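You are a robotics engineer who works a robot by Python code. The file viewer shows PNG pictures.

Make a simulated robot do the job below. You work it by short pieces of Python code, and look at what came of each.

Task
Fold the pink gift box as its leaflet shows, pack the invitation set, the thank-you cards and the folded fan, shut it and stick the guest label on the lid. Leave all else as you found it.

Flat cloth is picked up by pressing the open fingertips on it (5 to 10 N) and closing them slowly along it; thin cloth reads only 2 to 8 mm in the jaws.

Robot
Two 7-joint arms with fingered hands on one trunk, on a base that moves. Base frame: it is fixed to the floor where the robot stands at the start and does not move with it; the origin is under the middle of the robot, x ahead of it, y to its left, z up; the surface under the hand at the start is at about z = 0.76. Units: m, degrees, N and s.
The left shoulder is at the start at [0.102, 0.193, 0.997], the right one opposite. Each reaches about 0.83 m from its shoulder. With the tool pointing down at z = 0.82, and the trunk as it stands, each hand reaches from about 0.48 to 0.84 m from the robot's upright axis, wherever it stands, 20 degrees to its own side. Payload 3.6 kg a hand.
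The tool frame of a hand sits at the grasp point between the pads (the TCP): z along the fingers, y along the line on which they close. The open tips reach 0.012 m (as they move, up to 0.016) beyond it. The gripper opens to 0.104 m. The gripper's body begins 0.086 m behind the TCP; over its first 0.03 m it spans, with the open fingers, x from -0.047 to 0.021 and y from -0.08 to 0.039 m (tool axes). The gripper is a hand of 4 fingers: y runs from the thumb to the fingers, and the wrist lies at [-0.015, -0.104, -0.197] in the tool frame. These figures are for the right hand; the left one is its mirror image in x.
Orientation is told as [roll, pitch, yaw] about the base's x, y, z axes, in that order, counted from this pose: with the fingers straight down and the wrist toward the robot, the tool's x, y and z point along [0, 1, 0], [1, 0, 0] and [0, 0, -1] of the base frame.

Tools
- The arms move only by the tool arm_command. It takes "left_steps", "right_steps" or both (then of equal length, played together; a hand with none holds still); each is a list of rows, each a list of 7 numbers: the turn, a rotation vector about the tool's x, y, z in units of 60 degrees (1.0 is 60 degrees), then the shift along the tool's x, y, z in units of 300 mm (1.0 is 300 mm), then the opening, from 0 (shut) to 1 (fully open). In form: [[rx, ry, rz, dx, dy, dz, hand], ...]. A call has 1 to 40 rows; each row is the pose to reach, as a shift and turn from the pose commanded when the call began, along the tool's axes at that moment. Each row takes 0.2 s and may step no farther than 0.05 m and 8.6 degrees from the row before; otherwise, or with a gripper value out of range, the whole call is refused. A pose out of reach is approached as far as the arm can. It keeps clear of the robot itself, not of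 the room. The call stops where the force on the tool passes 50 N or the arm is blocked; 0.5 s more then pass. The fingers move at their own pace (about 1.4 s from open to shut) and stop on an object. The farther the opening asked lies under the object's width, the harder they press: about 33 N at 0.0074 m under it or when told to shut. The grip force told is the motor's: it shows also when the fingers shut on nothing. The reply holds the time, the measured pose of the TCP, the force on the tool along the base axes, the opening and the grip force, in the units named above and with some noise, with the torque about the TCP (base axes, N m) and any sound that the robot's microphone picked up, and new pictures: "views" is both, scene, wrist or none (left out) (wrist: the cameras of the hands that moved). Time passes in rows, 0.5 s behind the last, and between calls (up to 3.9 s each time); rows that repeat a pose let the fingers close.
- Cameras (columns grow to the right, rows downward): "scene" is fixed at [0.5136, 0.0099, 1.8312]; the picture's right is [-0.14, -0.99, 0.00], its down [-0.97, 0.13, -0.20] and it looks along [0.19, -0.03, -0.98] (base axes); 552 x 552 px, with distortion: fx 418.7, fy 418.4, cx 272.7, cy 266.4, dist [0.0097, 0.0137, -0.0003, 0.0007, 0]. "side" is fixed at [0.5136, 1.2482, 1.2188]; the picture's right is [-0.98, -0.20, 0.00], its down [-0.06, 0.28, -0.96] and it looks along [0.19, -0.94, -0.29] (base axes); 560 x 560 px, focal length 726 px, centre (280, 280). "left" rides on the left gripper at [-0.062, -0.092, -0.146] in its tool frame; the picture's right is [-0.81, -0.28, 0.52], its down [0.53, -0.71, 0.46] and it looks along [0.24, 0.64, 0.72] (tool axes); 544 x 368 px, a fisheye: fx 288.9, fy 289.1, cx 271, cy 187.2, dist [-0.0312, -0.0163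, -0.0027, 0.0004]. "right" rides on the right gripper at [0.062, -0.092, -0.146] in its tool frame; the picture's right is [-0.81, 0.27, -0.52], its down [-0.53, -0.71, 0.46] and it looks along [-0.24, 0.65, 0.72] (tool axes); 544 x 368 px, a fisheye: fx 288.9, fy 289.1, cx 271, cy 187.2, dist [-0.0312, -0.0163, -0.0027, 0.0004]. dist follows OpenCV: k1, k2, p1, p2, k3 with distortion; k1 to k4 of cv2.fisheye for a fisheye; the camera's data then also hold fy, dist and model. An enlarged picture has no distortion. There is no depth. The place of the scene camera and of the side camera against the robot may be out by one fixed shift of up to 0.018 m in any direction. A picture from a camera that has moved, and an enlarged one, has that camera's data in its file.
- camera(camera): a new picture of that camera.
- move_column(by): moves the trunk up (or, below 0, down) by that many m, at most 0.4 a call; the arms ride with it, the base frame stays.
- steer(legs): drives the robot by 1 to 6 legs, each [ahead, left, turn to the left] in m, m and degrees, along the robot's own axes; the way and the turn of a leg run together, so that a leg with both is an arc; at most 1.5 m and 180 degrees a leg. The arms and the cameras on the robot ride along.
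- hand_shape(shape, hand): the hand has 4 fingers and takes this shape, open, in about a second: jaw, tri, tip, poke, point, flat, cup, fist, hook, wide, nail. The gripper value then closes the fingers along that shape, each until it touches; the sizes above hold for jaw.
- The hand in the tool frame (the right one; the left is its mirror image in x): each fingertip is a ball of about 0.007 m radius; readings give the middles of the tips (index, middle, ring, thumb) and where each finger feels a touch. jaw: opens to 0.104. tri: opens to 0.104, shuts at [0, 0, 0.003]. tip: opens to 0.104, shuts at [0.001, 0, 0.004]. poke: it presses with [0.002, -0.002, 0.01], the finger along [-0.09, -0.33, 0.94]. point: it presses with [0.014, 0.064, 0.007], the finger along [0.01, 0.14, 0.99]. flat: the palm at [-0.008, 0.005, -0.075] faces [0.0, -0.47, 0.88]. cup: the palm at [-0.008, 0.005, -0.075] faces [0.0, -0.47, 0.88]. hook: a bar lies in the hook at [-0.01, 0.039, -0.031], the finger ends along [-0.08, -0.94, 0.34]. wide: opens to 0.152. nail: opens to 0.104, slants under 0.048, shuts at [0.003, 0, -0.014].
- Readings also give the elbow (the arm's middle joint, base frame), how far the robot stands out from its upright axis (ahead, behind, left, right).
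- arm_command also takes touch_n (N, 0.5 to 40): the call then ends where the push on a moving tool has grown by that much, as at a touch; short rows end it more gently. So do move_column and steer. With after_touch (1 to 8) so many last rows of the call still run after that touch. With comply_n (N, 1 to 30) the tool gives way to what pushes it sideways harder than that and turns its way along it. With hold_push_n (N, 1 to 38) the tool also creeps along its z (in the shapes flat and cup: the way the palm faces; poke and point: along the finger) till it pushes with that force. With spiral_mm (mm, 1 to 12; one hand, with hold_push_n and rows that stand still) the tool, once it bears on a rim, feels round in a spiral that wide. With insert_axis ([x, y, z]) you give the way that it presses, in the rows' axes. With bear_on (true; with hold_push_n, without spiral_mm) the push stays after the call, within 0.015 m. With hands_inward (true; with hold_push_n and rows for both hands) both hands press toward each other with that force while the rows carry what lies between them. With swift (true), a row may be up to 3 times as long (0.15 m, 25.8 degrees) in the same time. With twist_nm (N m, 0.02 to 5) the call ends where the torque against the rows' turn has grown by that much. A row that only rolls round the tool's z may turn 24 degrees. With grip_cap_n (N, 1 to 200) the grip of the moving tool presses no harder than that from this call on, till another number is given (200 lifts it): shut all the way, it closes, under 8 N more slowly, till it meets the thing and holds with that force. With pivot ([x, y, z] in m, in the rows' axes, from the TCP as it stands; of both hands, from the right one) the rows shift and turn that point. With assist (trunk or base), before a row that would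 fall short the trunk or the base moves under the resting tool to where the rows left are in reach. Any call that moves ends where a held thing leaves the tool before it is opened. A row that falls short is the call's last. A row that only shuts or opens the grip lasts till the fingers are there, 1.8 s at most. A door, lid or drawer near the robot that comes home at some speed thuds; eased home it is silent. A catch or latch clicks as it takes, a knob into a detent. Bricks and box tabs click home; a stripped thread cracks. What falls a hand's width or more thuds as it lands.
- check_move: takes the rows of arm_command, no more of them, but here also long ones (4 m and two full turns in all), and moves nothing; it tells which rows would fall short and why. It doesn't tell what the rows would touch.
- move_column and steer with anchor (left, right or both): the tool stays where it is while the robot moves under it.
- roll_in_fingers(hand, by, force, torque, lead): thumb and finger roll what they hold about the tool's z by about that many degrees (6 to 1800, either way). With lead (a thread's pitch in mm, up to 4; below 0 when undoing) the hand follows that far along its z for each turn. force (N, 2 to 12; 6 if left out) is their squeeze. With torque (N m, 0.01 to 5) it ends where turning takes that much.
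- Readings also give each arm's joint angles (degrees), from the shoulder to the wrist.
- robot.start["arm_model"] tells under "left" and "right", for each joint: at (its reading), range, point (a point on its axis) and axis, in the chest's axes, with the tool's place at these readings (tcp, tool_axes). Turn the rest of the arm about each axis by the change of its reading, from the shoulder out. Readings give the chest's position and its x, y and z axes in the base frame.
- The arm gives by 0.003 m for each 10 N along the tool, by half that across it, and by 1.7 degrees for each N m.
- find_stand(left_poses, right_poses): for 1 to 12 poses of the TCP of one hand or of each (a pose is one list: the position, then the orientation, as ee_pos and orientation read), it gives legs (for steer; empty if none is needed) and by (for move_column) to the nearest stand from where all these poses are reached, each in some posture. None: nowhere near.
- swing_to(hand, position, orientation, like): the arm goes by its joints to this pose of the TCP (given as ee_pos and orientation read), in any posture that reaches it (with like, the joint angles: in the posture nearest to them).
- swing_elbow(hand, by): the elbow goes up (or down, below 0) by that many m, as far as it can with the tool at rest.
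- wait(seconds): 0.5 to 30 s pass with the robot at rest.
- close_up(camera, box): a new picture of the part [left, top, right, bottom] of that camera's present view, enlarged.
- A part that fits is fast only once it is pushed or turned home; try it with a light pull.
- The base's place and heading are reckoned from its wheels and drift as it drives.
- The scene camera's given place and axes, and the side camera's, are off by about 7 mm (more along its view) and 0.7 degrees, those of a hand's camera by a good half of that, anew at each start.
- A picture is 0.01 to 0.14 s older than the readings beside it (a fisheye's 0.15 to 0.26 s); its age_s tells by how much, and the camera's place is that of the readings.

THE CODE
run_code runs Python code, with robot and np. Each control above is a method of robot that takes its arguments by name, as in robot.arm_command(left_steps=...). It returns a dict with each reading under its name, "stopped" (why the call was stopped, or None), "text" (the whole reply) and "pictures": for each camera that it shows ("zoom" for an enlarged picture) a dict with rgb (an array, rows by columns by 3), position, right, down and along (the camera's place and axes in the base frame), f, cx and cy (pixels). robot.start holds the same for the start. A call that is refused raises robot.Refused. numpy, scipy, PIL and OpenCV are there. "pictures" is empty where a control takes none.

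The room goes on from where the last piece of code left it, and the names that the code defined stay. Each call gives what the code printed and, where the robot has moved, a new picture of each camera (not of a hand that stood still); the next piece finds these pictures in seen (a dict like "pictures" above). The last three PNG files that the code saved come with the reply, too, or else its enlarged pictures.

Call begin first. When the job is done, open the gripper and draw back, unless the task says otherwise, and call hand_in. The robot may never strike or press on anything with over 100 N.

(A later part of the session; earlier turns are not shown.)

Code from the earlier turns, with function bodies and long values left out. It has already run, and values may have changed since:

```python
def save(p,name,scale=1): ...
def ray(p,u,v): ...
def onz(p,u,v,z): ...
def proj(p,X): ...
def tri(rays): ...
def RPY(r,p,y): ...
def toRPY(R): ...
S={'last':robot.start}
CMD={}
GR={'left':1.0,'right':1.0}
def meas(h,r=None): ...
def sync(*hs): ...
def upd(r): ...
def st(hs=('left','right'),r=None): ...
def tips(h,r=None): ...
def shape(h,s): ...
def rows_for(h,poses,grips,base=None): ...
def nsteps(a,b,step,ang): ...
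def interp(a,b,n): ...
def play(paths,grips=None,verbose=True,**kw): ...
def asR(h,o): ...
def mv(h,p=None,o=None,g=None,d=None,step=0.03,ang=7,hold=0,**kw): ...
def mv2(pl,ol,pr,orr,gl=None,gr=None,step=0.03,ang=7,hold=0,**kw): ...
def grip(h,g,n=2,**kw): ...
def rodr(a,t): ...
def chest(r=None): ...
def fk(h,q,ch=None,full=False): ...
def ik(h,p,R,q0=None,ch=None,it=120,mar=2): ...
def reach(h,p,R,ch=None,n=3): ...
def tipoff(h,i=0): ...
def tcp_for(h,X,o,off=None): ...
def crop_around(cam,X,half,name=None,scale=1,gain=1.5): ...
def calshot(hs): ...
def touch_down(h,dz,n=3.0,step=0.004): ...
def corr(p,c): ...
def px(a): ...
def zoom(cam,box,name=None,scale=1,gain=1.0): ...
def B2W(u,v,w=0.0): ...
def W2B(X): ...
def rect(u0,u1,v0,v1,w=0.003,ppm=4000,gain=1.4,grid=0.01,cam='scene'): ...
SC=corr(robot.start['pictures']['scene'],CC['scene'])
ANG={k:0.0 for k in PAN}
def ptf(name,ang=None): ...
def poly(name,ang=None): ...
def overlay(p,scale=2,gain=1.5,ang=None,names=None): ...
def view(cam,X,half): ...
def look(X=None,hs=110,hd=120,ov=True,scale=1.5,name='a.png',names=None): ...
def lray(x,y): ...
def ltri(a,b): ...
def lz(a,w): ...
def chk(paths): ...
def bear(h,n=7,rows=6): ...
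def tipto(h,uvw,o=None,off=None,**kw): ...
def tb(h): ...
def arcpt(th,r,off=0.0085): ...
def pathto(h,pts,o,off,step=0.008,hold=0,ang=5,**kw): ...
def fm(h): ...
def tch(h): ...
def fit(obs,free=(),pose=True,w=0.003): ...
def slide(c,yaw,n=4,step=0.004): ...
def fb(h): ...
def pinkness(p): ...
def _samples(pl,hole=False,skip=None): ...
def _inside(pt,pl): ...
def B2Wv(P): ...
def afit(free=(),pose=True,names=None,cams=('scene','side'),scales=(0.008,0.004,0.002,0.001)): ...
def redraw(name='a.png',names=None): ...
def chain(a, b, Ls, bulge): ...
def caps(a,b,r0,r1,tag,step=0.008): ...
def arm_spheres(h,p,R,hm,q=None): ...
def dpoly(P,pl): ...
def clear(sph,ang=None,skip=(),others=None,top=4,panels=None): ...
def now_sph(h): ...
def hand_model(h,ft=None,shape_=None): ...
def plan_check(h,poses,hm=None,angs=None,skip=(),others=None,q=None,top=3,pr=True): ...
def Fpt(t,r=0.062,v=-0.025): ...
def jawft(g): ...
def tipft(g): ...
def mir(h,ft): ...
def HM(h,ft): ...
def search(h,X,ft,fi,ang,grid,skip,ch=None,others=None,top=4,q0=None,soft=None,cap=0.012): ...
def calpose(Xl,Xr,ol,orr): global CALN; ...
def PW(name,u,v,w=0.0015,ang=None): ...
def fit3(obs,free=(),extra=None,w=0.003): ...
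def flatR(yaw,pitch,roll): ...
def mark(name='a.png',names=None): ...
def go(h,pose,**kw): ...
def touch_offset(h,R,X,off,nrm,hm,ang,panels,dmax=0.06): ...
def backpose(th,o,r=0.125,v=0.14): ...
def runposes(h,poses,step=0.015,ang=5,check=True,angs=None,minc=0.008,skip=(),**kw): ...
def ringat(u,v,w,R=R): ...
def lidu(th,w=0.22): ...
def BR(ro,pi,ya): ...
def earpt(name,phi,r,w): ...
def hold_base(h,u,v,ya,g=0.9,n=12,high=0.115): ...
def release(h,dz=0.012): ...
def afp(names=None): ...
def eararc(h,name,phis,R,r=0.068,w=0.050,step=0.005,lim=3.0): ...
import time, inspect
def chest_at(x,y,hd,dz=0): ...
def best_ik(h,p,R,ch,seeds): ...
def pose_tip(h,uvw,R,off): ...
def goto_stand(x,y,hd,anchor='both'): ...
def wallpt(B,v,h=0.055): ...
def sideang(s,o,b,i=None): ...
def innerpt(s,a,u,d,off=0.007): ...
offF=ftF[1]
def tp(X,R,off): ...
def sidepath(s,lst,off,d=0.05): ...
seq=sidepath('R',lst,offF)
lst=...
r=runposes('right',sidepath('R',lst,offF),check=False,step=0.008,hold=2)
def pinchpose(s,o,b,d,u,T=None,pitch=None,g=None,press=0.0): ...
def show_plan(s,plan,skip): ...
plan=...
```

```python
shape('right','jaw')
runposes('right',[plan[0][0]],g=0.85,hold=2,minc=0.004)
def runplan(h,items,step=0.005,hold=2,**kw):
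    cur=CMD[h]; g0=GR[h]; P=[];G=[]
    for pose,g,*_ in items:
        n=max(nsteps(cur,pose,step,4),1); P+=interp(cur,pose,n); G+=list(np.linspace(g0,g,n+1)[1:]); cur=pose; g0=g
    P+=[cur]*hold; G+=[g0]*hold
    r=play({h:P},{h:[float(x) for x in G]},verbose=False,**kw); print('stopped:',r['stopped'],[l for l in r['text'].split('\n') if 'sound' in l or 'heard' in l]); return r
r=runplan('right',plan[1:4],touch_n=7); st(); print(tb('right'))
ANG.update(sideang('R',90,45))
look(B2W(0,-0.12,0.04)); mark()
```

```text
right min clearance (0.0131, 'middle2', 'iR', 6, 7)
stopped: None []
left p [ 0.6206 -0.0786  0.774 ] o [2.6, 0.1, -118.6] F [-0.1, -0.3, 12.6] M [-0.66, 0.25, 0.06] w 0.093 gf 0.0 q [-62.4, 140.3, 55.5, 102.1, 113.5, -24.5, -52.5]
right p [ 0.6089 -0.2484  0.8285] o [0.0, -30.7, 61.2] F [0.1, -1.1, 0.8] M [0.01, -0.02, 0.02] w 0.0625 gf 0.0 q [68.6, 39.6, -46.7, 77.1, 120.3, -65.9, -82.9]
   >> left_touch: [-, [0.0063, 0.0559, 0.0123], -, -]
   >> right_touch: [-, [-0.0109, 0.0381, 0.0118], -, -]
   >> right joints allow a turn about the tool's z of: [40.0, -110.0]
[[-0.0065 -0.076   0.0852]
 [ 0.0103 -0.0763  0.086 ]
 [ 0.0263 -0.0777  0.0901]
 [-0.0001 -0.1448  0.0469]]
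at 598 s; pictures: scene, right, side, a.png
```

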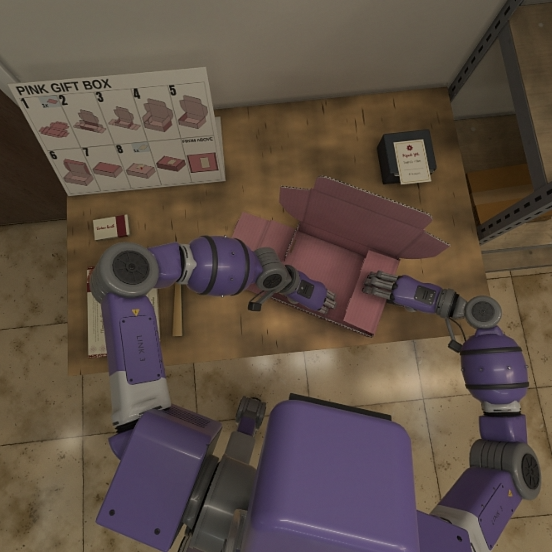

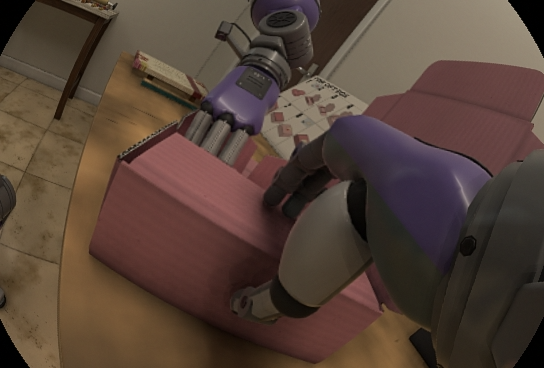

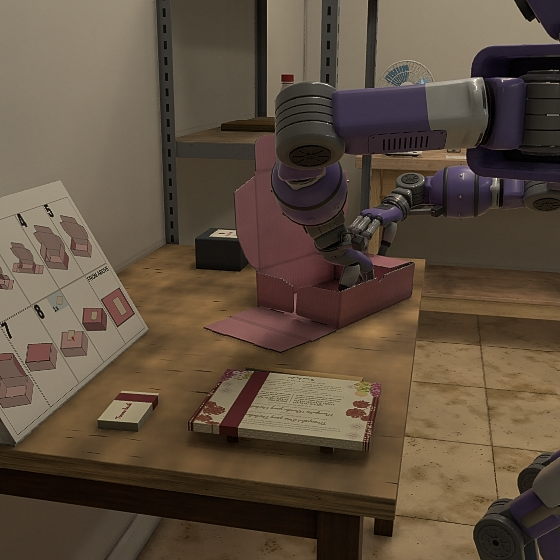

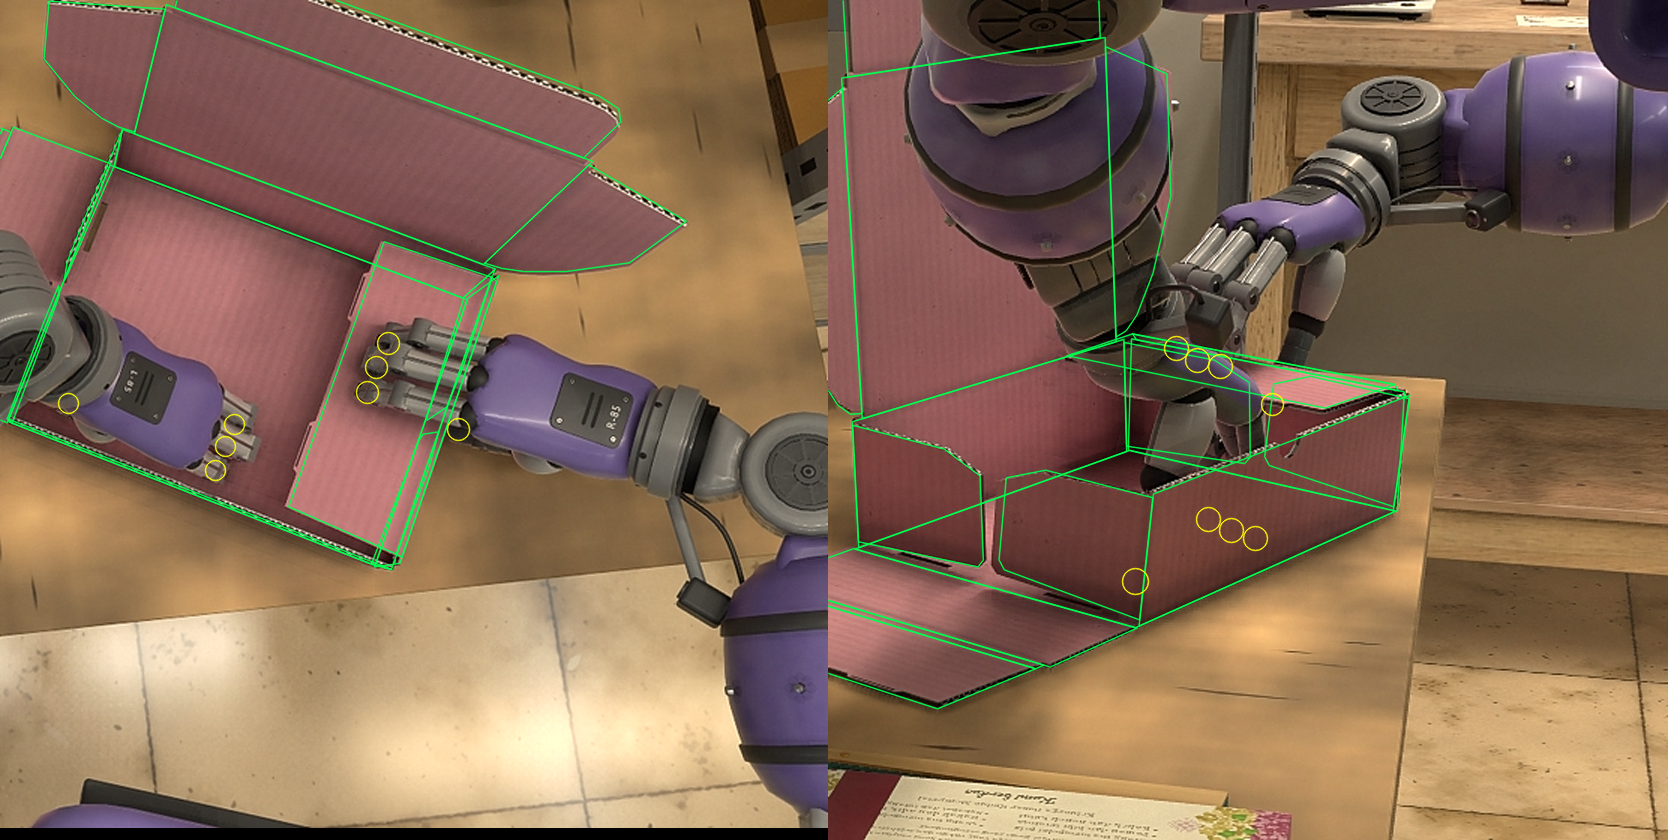

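```python
r=runplan('right',plan[4:8],touch_n=8,step=0.006,hold=3); st(); print(tb('right'))
ANG.update(sideang('R',90,76))
look(B2W(0,-0.12,0.04)); mark()
```

```text
stopped: None []
left p [ 0.6207 -0.0784  0.7739] o [2.6, 0.1, -118.6] F [1.2, -0.1, 12.3] M [-0.63, 0.25, 0.08] w 0.0929 gf 0.0 q [-62.3, 140.4, 55.4, 102.1, 113.4, -24.5, -52.4]
right p [ 0.6061 -0.2535  0.805 ] o [-0.2, 4.2, 61.0] F [0.8, 2.1, 1.5] M [0.02, -0.03, 0.04] w 0.0327 gf 5.5 q [84.9, 38.1, -65.9, 87.0, 88.5, -67.7, -50.6]
   >> left_touch: [-, [0.0073, 0.0562, 0.01], -, -]
   >> right_touch: [[0.0055, 0.02, 0.0075], -, [-0.028, 0.017, 0.0041], [0.0003, -0.0152, 0.0022]]
   >> right joints allow a turn about the tool's z of: [130.0, -130.0]
[[-0.0064 -0.0938  0.0392]
 [ 0.0109 -0.0924  0.0396]
 [ 0.0262 -0.096   0.0444]
 [-0.0001 -0.139   0.0446]]
at 602 s; pictures: scene, right, side, a.png
```

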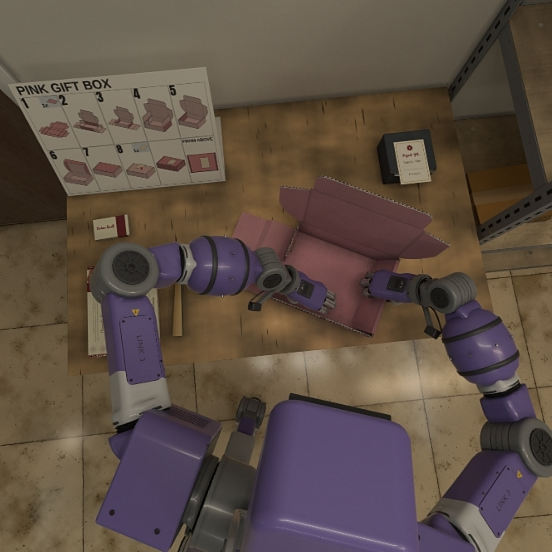

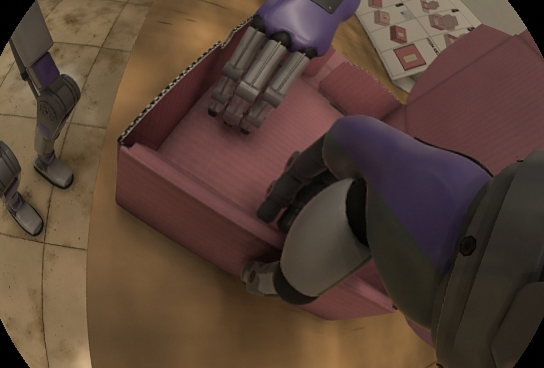

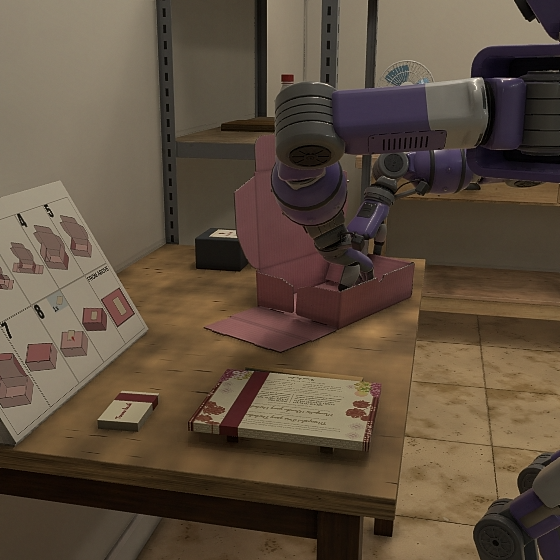

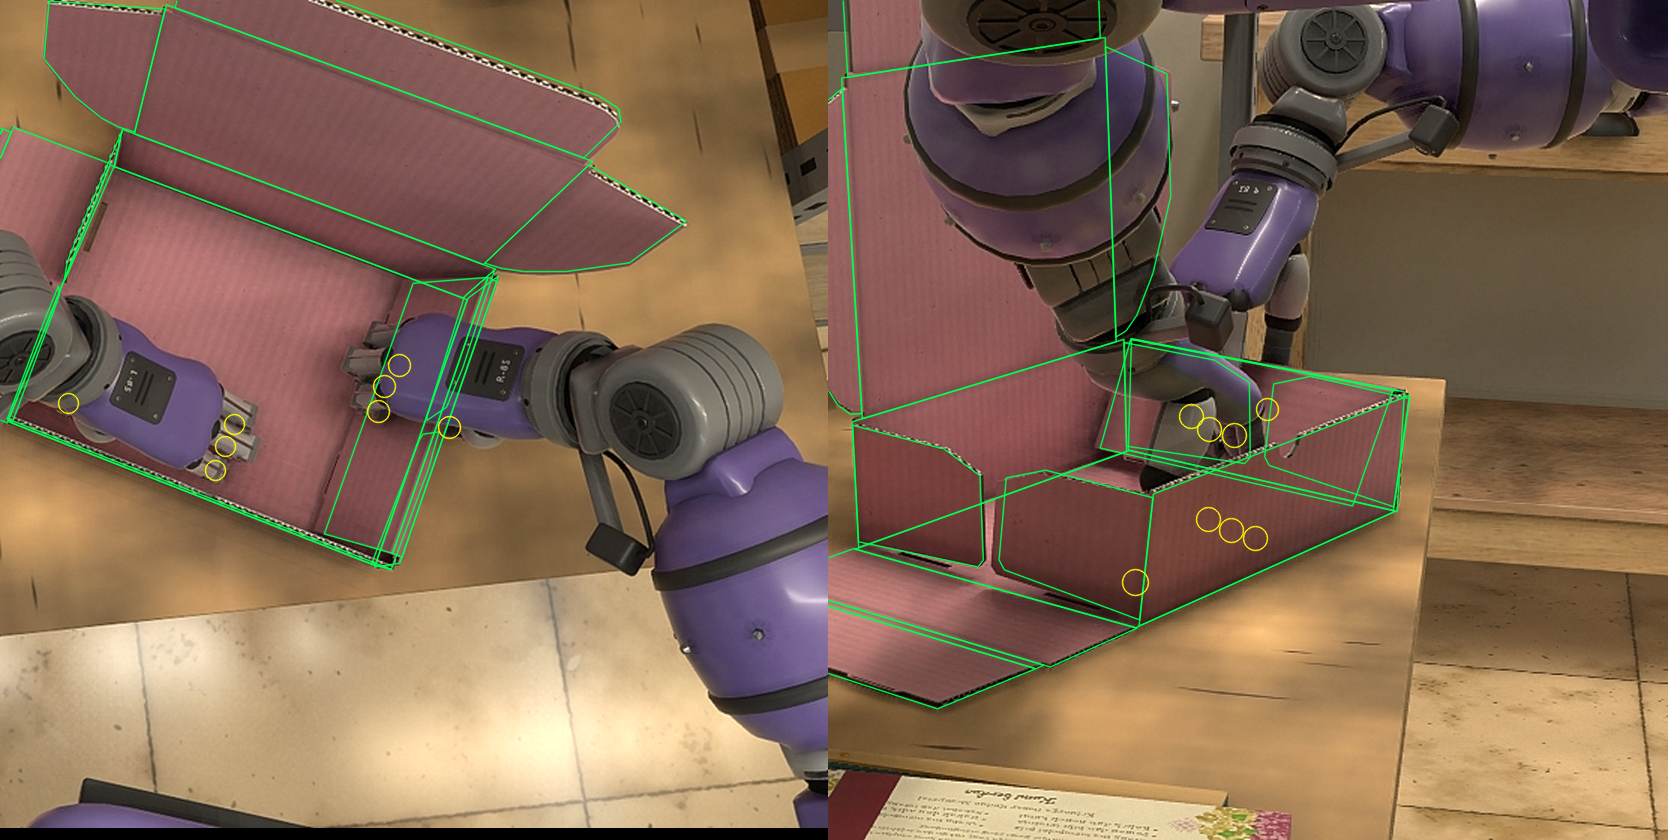

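```python
r=runplan('right',plan[8:10],touch_n=10,step=0.004,hold=3); st(); print(tb('right')); print([l for l in r['text'].split('\n')][-3:])
r=grip('right',0.04,n=4); print(r['text'].split('\n')[:3],r['text'].split('\n')[-3:]); print(tb('right'))
ANG.update(sideang('R',90,90))
look(B2W(0,-0.12,0.04)); mark()
```

```text
stopped: None []
left p [ 0.6206 -0.0784  0.7739] o [2.5, 0.1, -118.6] F [1.8, -0.1, 12.2] M [-0.63, 0.23, 0.09] w 0.0929 gf 0.1 q [-62.3, 140.4, 55.4, 102.1, 113.4, -24.4, -52.3]
right p [ 0.6033 -0.2605  0.8033] o [-0.1, 7.4, 61.1] F [0.6, 1.0, 9.0] M [0.13, -0.07, 0.1] w 0.021 gf 28.8 q [85.9, 37.7, -67.1, 87.0, 86.3, -69.3, -49.0]
   >> left_touch: [-, [0.0071, 0.0561, 0.0115], -, -]
   >> right_touch: [[0.0057, 0.0133, 0.0049], [-0.0123, 0.0148, 0.0095], [-0.0266, 0.0122, 0.0017], [0.0, -0.0083, 0.0008]]
   >> right joints allow a turn about the tool's z of: [130.0, -130.0]
[[-0.0044 -0.1091  0.0396]
 [ 0.0111 -0.1076  0.0395]
 [ 0.0273 -0.1096  0.0414]
 [ 0.0006 -0.139   0.0437]]
['stands out: [0.575, 0.261, 0.45, 0.438]', 'chest position: [0.2467, 0.0443, 1.1681]', 'chest axes: [[0.775, -0.4094, -0.4814], [0.467, 0.8842, -0.0002], [0.4257, -0.2247, 0.8765]]']
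right p [ 0.6038 -0.2607  0.8034] o [-0.3, 7.3, 61.1] F [0.4, 1.0, 10.4] M [0.2, -0.12, 0.09] w 0.0194 gf 33.3 q [85.9, 37.7, -67.0, 86.9, 86.3, -69.3, -49.1]
   >> left_touch: [-, [0.0067, 0.0552, 0.0122], -, -]
   >> right_touch: [[0.0067, 0.0138, 0.0046], [-0.0105, 0.0157, 0.0083], [-0.0266, 0.0112, 0.0023], [0.001, -0.0092, 0.0007]]
   >> right joints allow a turn about the tool's z of: [130.0, -130.0]
['time: 605.6', 'left_ee_pos: [0.6206, -0.0786, 0.7743]', 'left_orientation: [2.7, 0.0, -118.7]'] ['stands out: [0.575, 0.261, 0.451, 0.438]', 'chest position: [0.2469, 0.0443, 1.1681]', 'chest axes: [[0.775, -0.4094, -0.4815], [0.467, 0.8843, -0.0002], [0.4258, -0.2247, 0.8764]]']
[[-0.0064 -0.11    0.0395]
 [ 0.0118 -0.1079  0.039 ]
 [ 0.0279 -0.1095  0.0416]
 [-0.0001 -0.1388  0.0435]]
at 606 s; pictures: scene, right, side, a.png
```

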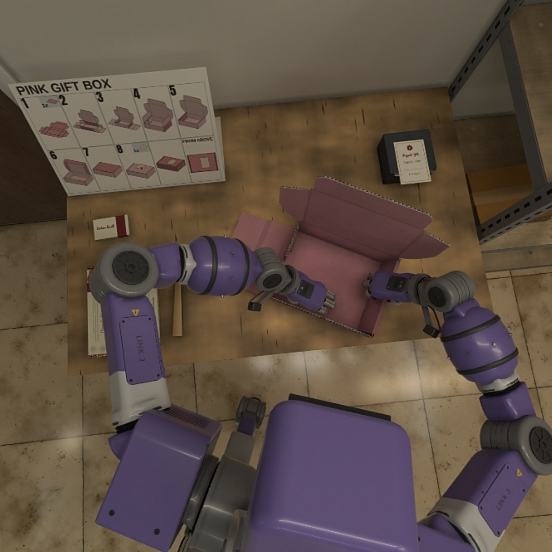

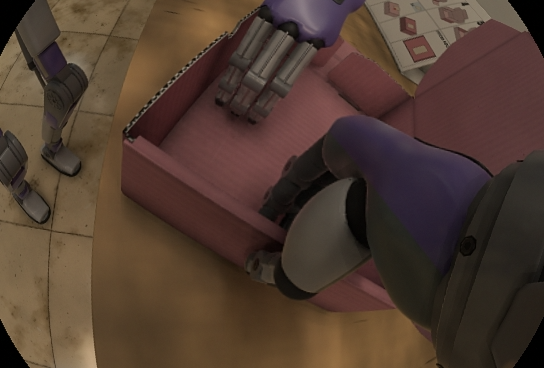

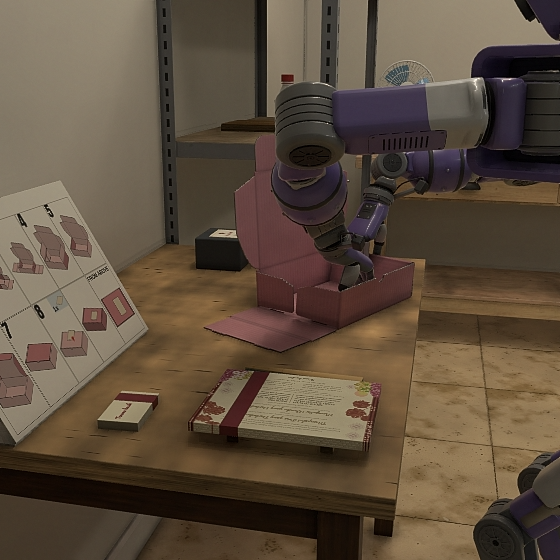

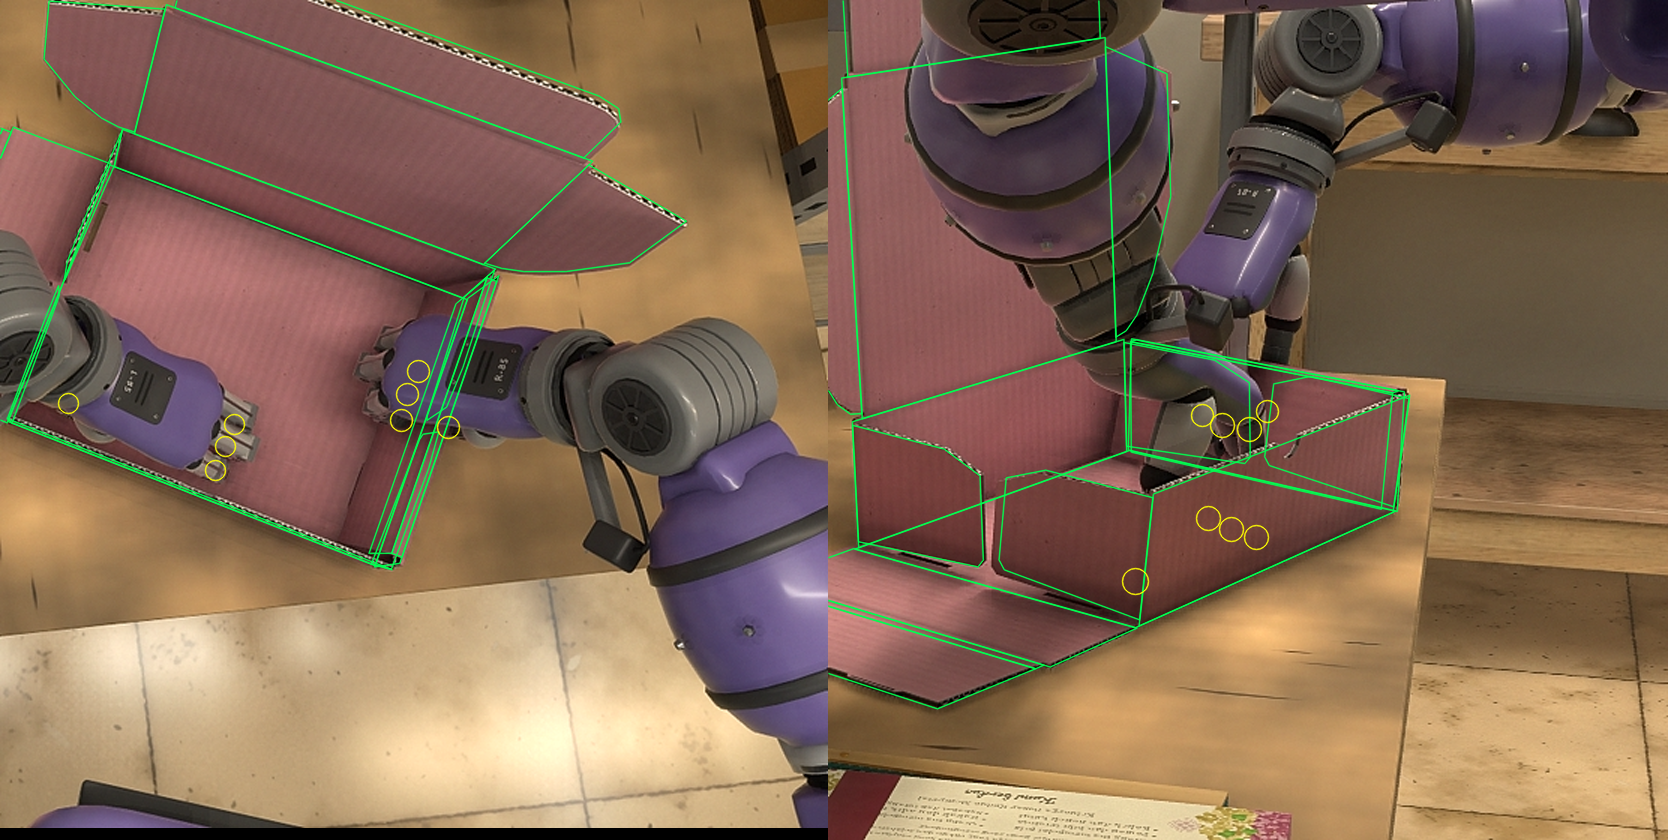

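```python
X=B2W(-0.05,-0.11,0.01)
u,v=proj(SC,X); print(u,v)
zoom('scene',[int(u-22),int(v-60),int(u+48),int(v+25)],'a.png',1.6,1.6)
r=robot.camera(camera='left'); p=r['pictures']['left']; print(p.keys())
zoom('left',[150,40,330,200],'b.png',1.6,1.8)
zoom('right',[90,90,330,300],'c.png',1.6,1.6)
```

```text
365.69894010948644 315.17328587610916
dict_keys(['position', 'right', 'down', 'along', 'f', 'cx', 'cy', 'fy', 'dist', 'model', 'age_s', 'rgb'])
at 606 s; pictures: a.png, b.png, c.png
```

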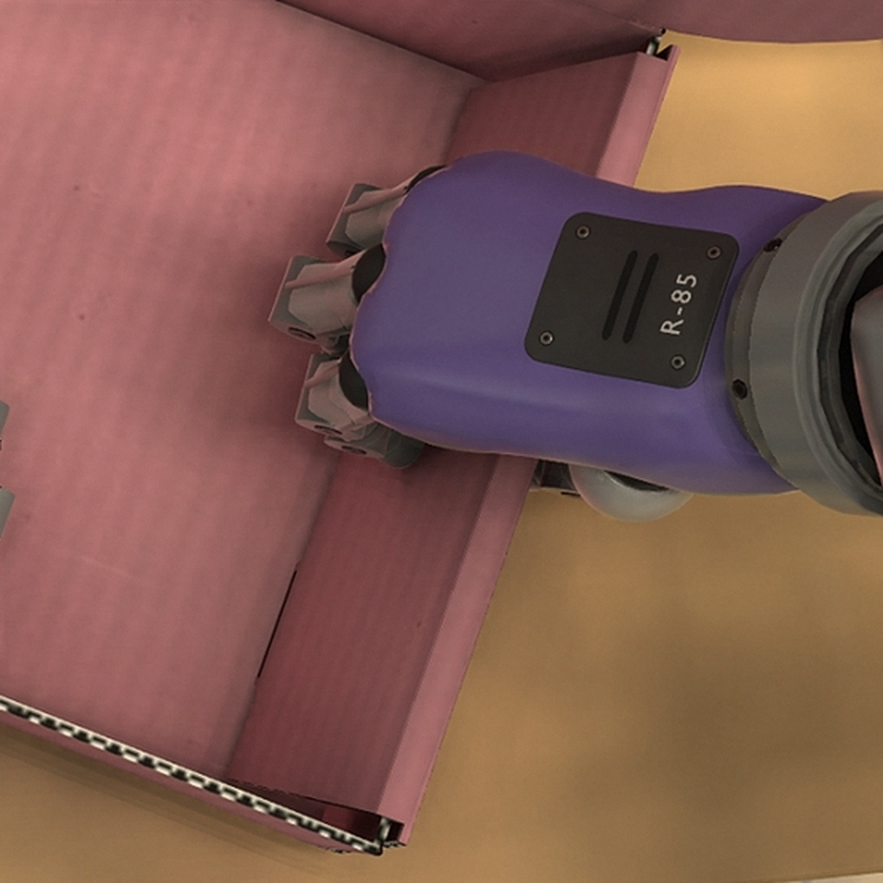

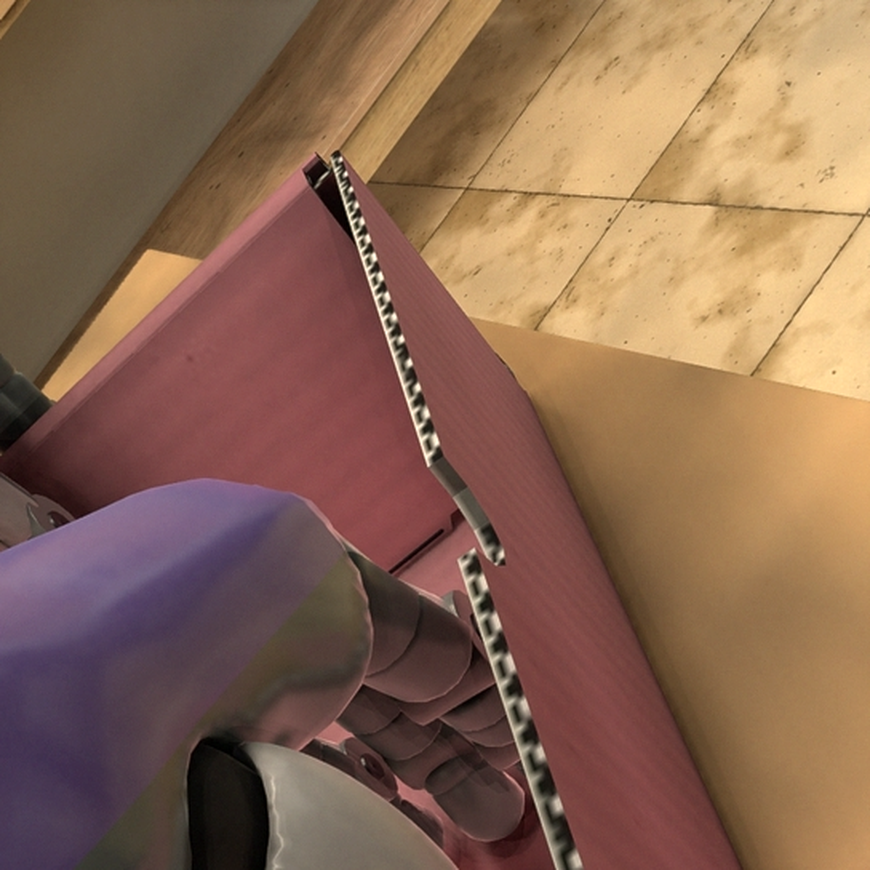

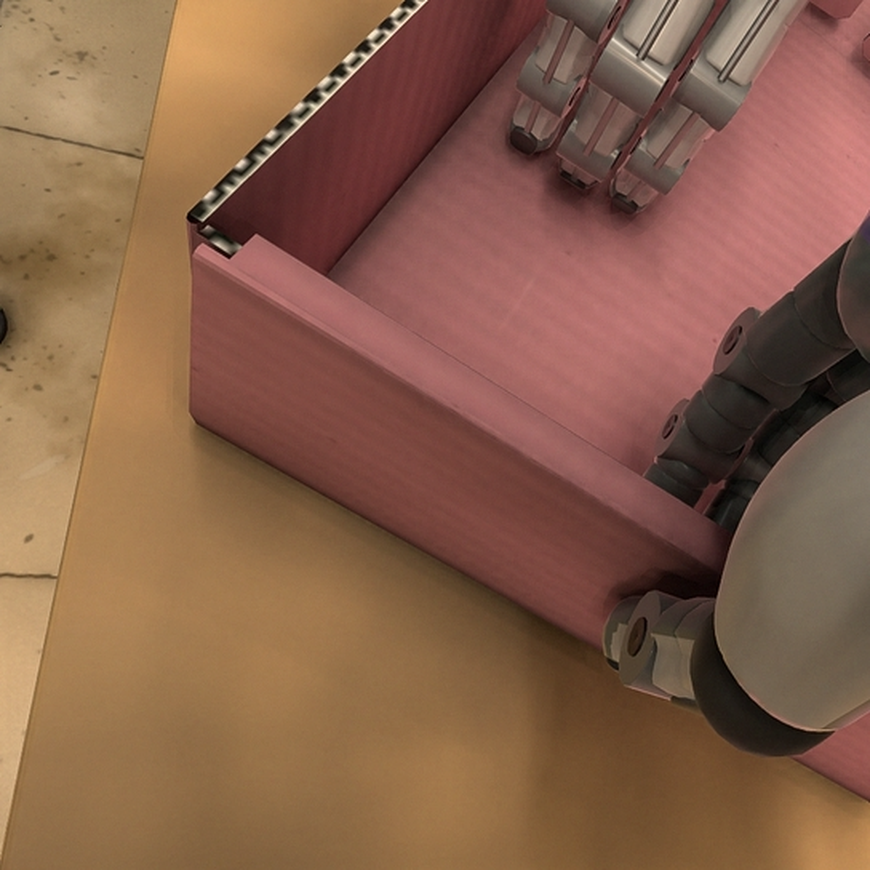

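```python
def snd(r): return [l for l in r['text'].split('\n') if any(k in l.lower() for k in ('sound','click','heard','crack','thud'))]
Tw=B2W(0,-0.139,0.0437)
p0,R0=CMD['right']; print(W2B(p0),toRPY(R0))
ax=R0[:,0]
def about(p,R,c,ax,deg):
    Q=rodr(ax,np.radians(deg)); return (c+Q@(p-c),Q@R)
# sign: which way lifts the fingers
for s_ in (1,-1):
    pp,RR=about(p0,R0,Tw,ax,3*s_); print(s_,W2B(pp+RR@[0,0.015,0.004]).round(4))
sg=1 if (about(p0,R0,Tw,ax,3)[0][2]>p0[2]) else -1
for k in (1,2,3):
    pose=about(p0,R0,Tw+[0,0,0],ax,sg*3*k); pose=(pose[0]+[0,0,0.0007*k],pose[1])
    r=play({'right':[pose]*3},verbose=False); print(k,r['stopped'],snd(r),r['right_grip_width'],r['right_gripper_force'],fb('right'),fb('left')); print(tb('right')[[0,3]])
    if r['right_grip_width']<0.012: break
```

```text
[ 0.     -0.1279  0.0393] [0. 0. 0.]
1 [ 0.     -0.1142  0.032 ]
-1 [ 0.     -0.1131  0.0346]
1 None [] 0.0199 33.4 [-0.6  1.1  7.1] [ 1.3  0.1 12.3]
[[-0.0126 -0.1194  0.0379]
 [ 0.0123 -0.1315  0.0458]]
Traceback (most recent call last):
  File "code114", line 13, in <module>
    r=play({'right':[pose]*3},verbose=False); print(k,r['stopped'],snd(r),r['right_grip_width'],r['right_gripper_force'],fb('right'),fb('left')); print(tb('right')[[0,3]])
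  File "code7", line 25, in play
    r=upd(robot.arm_command(**args,**kw))
          ~~~~~~~~~~~~~~~~~^^^^^^^^^^^^^
Refused: row 1 steps farther than a row can; nothing moved
at 607 s; pictures: scene, side
```

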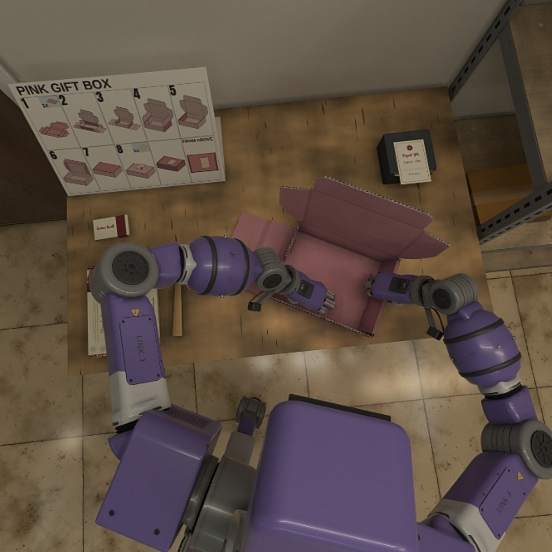

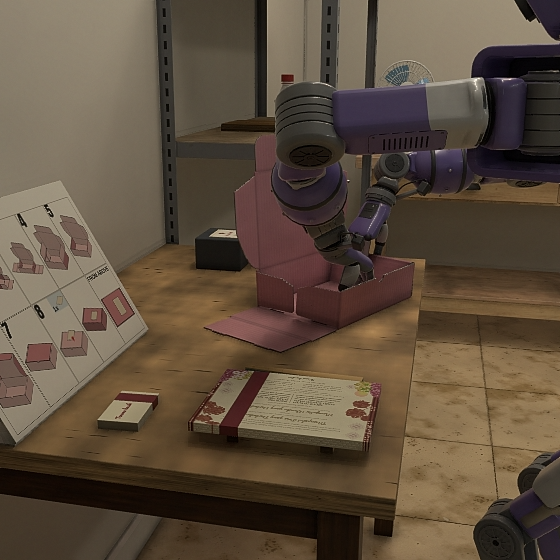

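```python
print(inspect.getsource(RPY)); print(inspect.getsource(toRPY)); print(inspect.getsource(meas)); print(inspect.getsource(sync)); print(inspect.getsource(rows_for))
R0=np.array([[0,1,0],[1,0,0],[0,0,-1.]]).T
import types
used=set()
def walk(co):
    import dis
    for ins in dis.get_instructions(co):
        if ins.opname=='LOAD_GLOBAL': used.add(ins.argval)
    for k in co.co_consts:
        if isinstance(k,types.CodeType): walk(k)
for n_,f_ in list(globals().items()):
    if isinstance(f_,types.FunctionType) and f_.__globals__ is globals(): walk(f_.__code__)
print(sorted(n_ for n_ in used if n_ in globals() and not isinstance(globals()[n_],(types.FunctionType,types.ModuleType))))
print(toRPY(meas('right')[1]),S['last']['right_orientation'],tb('right'))
```

```text
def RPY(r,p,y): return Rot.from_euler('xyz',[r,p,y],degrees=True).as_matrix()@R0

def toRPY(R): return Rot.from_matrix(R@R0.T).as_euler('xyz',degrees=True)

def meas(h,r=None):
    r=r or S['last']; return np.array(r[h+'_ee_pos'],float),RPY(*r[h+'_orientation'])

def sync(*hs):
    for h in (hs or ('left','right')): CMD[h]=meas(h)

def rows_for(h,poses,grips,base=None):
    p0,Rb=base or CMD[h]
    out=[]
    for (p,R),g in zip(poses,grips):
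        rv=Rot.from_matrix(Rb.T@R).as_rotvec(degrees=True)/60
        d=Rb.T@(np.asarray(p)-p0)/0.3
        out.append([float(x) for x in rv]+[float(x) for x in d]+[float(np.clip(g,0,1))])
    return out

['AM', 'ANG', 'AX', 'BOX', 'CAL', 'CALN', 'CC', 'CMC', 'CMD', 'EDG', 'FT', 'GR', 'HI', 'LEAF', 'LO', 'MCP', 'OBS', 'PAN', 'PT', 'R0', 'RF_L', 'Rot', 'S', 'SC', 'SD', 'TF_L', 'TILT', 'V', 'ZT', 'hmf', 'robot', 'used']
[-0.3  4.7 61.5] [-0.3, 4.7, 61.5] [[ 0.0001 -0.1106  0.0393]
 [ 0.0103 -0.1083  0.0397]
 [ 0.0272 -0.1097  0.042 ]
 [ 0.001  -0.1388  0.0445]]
at 607 s; pictures: none, as the robot has not moved
```

```python
Rq=plan[9][0][1]; pq=plan[9][0][0]; print(pq,p0)
def stepk(k,lift=0.0007):
    pose=about(pq,Rq,Tw,Rq[:,0],-3*k); return (pose[0]+[0,0,lift*k],pose[1])
CMD['right']=stepk(1); print(toRPY(CMD['right'][1]))
for k in (2,3,4):
    r=play({'right':[stepk(k)]*3},verbose=False); print(k,r['stopped'],snd(r),r['right_grip_width'],r['right_gripper_force'],fb('right'),fb('left')); print(tb('right')[[0,3]])
    if r['right_grip_width']<0.012 or r['stopped']: break
X=B2W(-0.05,-0.11,0.01); u,v=proj(SC,X)
zoom('scene',[int(u-22),int(v-60),int(u+48),int(v+25)],'a.png',1.6,1.6)
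zoom('left',[150,40,330,200],'b.png',1.6,1.8)
```

```text
[ 0.6015 -0.2625  0.7985] [ 0.6015 -0.2625  0.7985]
[ 0.     4.894 61.125]
2 None [] 0.0188 32.9 [-0.9  0.2  4.3] [ 0.5 -0.  11.6]
[[-0.0021 -0.1113  0.0414]
 [-0.0005 -0.1375  0.0431]]
3 None [] 0.0175 33.5 [-2.2 -3.6  2.7] [ 1.   0.6 11.9]
[[-0.0016 -0.1146  0.0434]
 [-0.0004 -0.138   0.0441]]
4 None [] 0.0124 33.0 [ 0.1 -4.6  0.4] [ 0.9  0.5 12.8]
[[-0.006  -0.1192  0.0414]
 [ 0.0008 -0.1371  0.0422]]
at 610 s; pictures: scene, right, side, a.png, b.png
```

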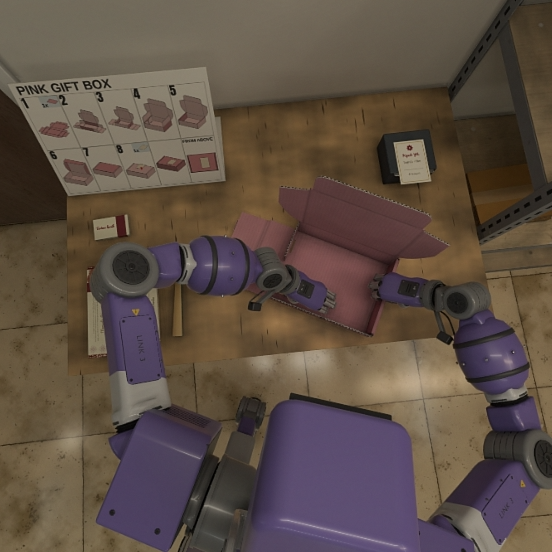

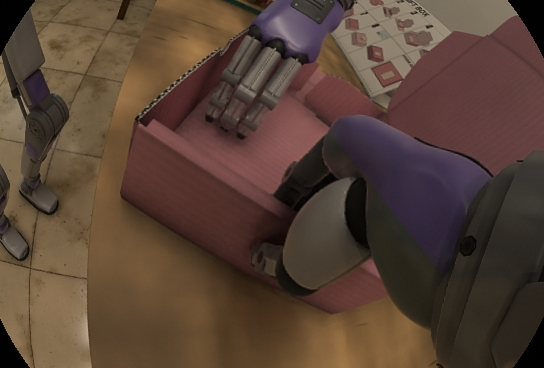

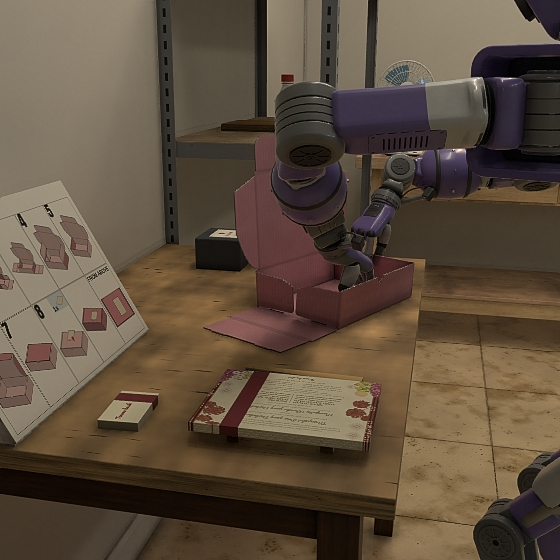

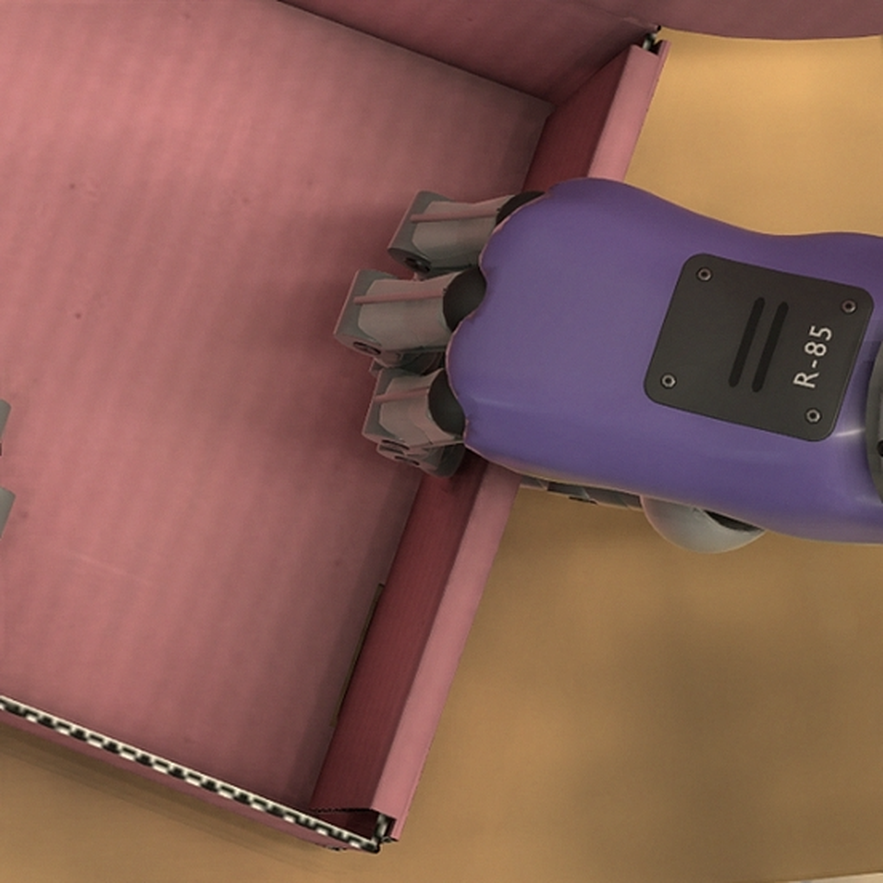

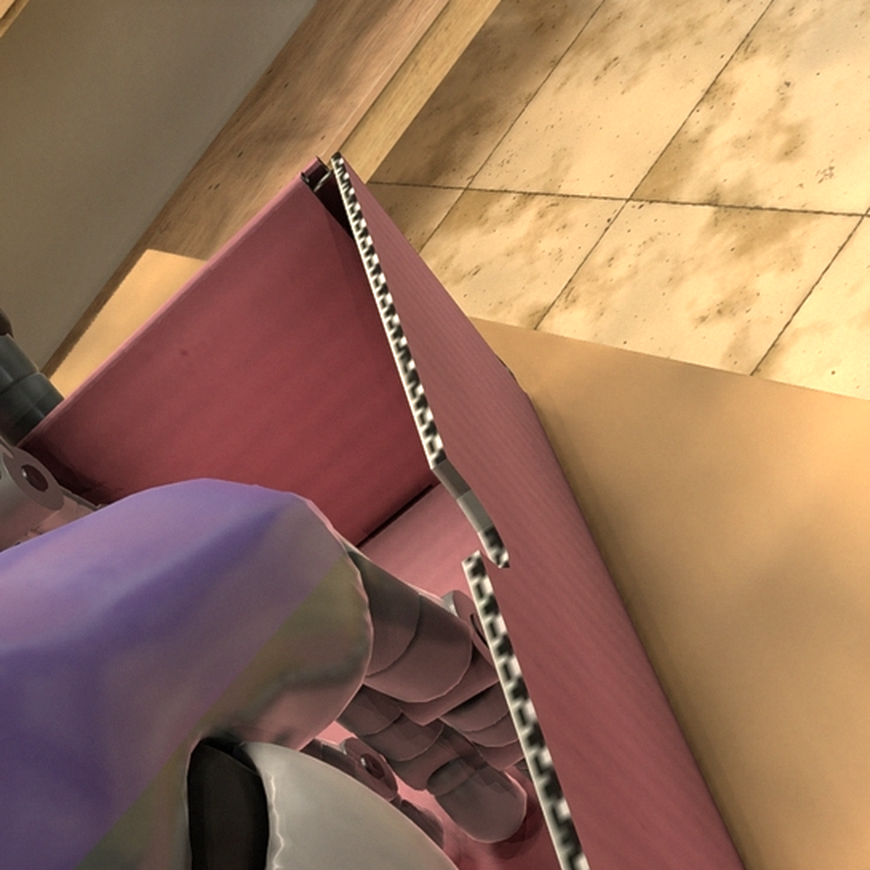

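```python
print(r['text'][:300]); print([k for k in r if k not in ('pictures',)][-12:])
cp_,cR_=CMD['right']
cen=B2W(0,-0.1283,0.042)
pose=about(cp_,cR_,cen,cR_[:,0],5); pose=(pose[0]+B2W(0,-0.0025,-0.0005)-B2W(0,0,0),pose[1])
r=play({'right':[pose]*4},verbose=False); print(r['stopped'],snd(r),r['right_grip_width'],fb('right')); print(tb('right'))
r=grip('right',0.25,n=3,verbose=False); print(r['stopped'],snd(r),r['right_grip_width'],r['right_gripper_force'],fb('right'),tch('right'))
zoom('scene',[int(u-22),int(v-60),int(u+48),int(v+25)],'a.png',1.6,1.6)
zoom('left',[150,40,330,200],'b.png',1.6,1.8)
```

```text
time: 609.8
left_ee_pos: [0.6225, -0.0807, 0.776]
left_orientation: [2.5, 0.1, -118.6]
left_force: [0.0, 0.4, 14.0]
left_mean force: [0.97, -0.01, 12.75]
left_still pressing with: 12
left_moment: [-0.68, 0.25, 0.08]
left_grip_width: 0.0932
left_gripper_force: 0.1
left_shape: jaw
left_fingertips: [[-
['right_gripper_force', 'right_shape', 'right_fingertips', 'right_touch', 'right_joint angles', 'right_elbow', "right joints allow a turn about the tool's z of", 'trunk travel left (down, up)', 'robot x, y, heading', 'stands out', 'chest position', 'chest axes']
None [] 0.0112 [-0.1 -0.9 -0. ]
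[[-0.0072 -0.1195  0.0409]
 [ 0.0109 -0.1181  0.0432]
 [ 0.0285 -0.119   0.0455]
 [ 0.0012 -0.1376  0.0433]]
None ['heard: click, click'] 0.0271 0.2 [-0.6 -0.3 -0.2] None
at 613 s; pictures: scene, right, side, a.png, b.png
```

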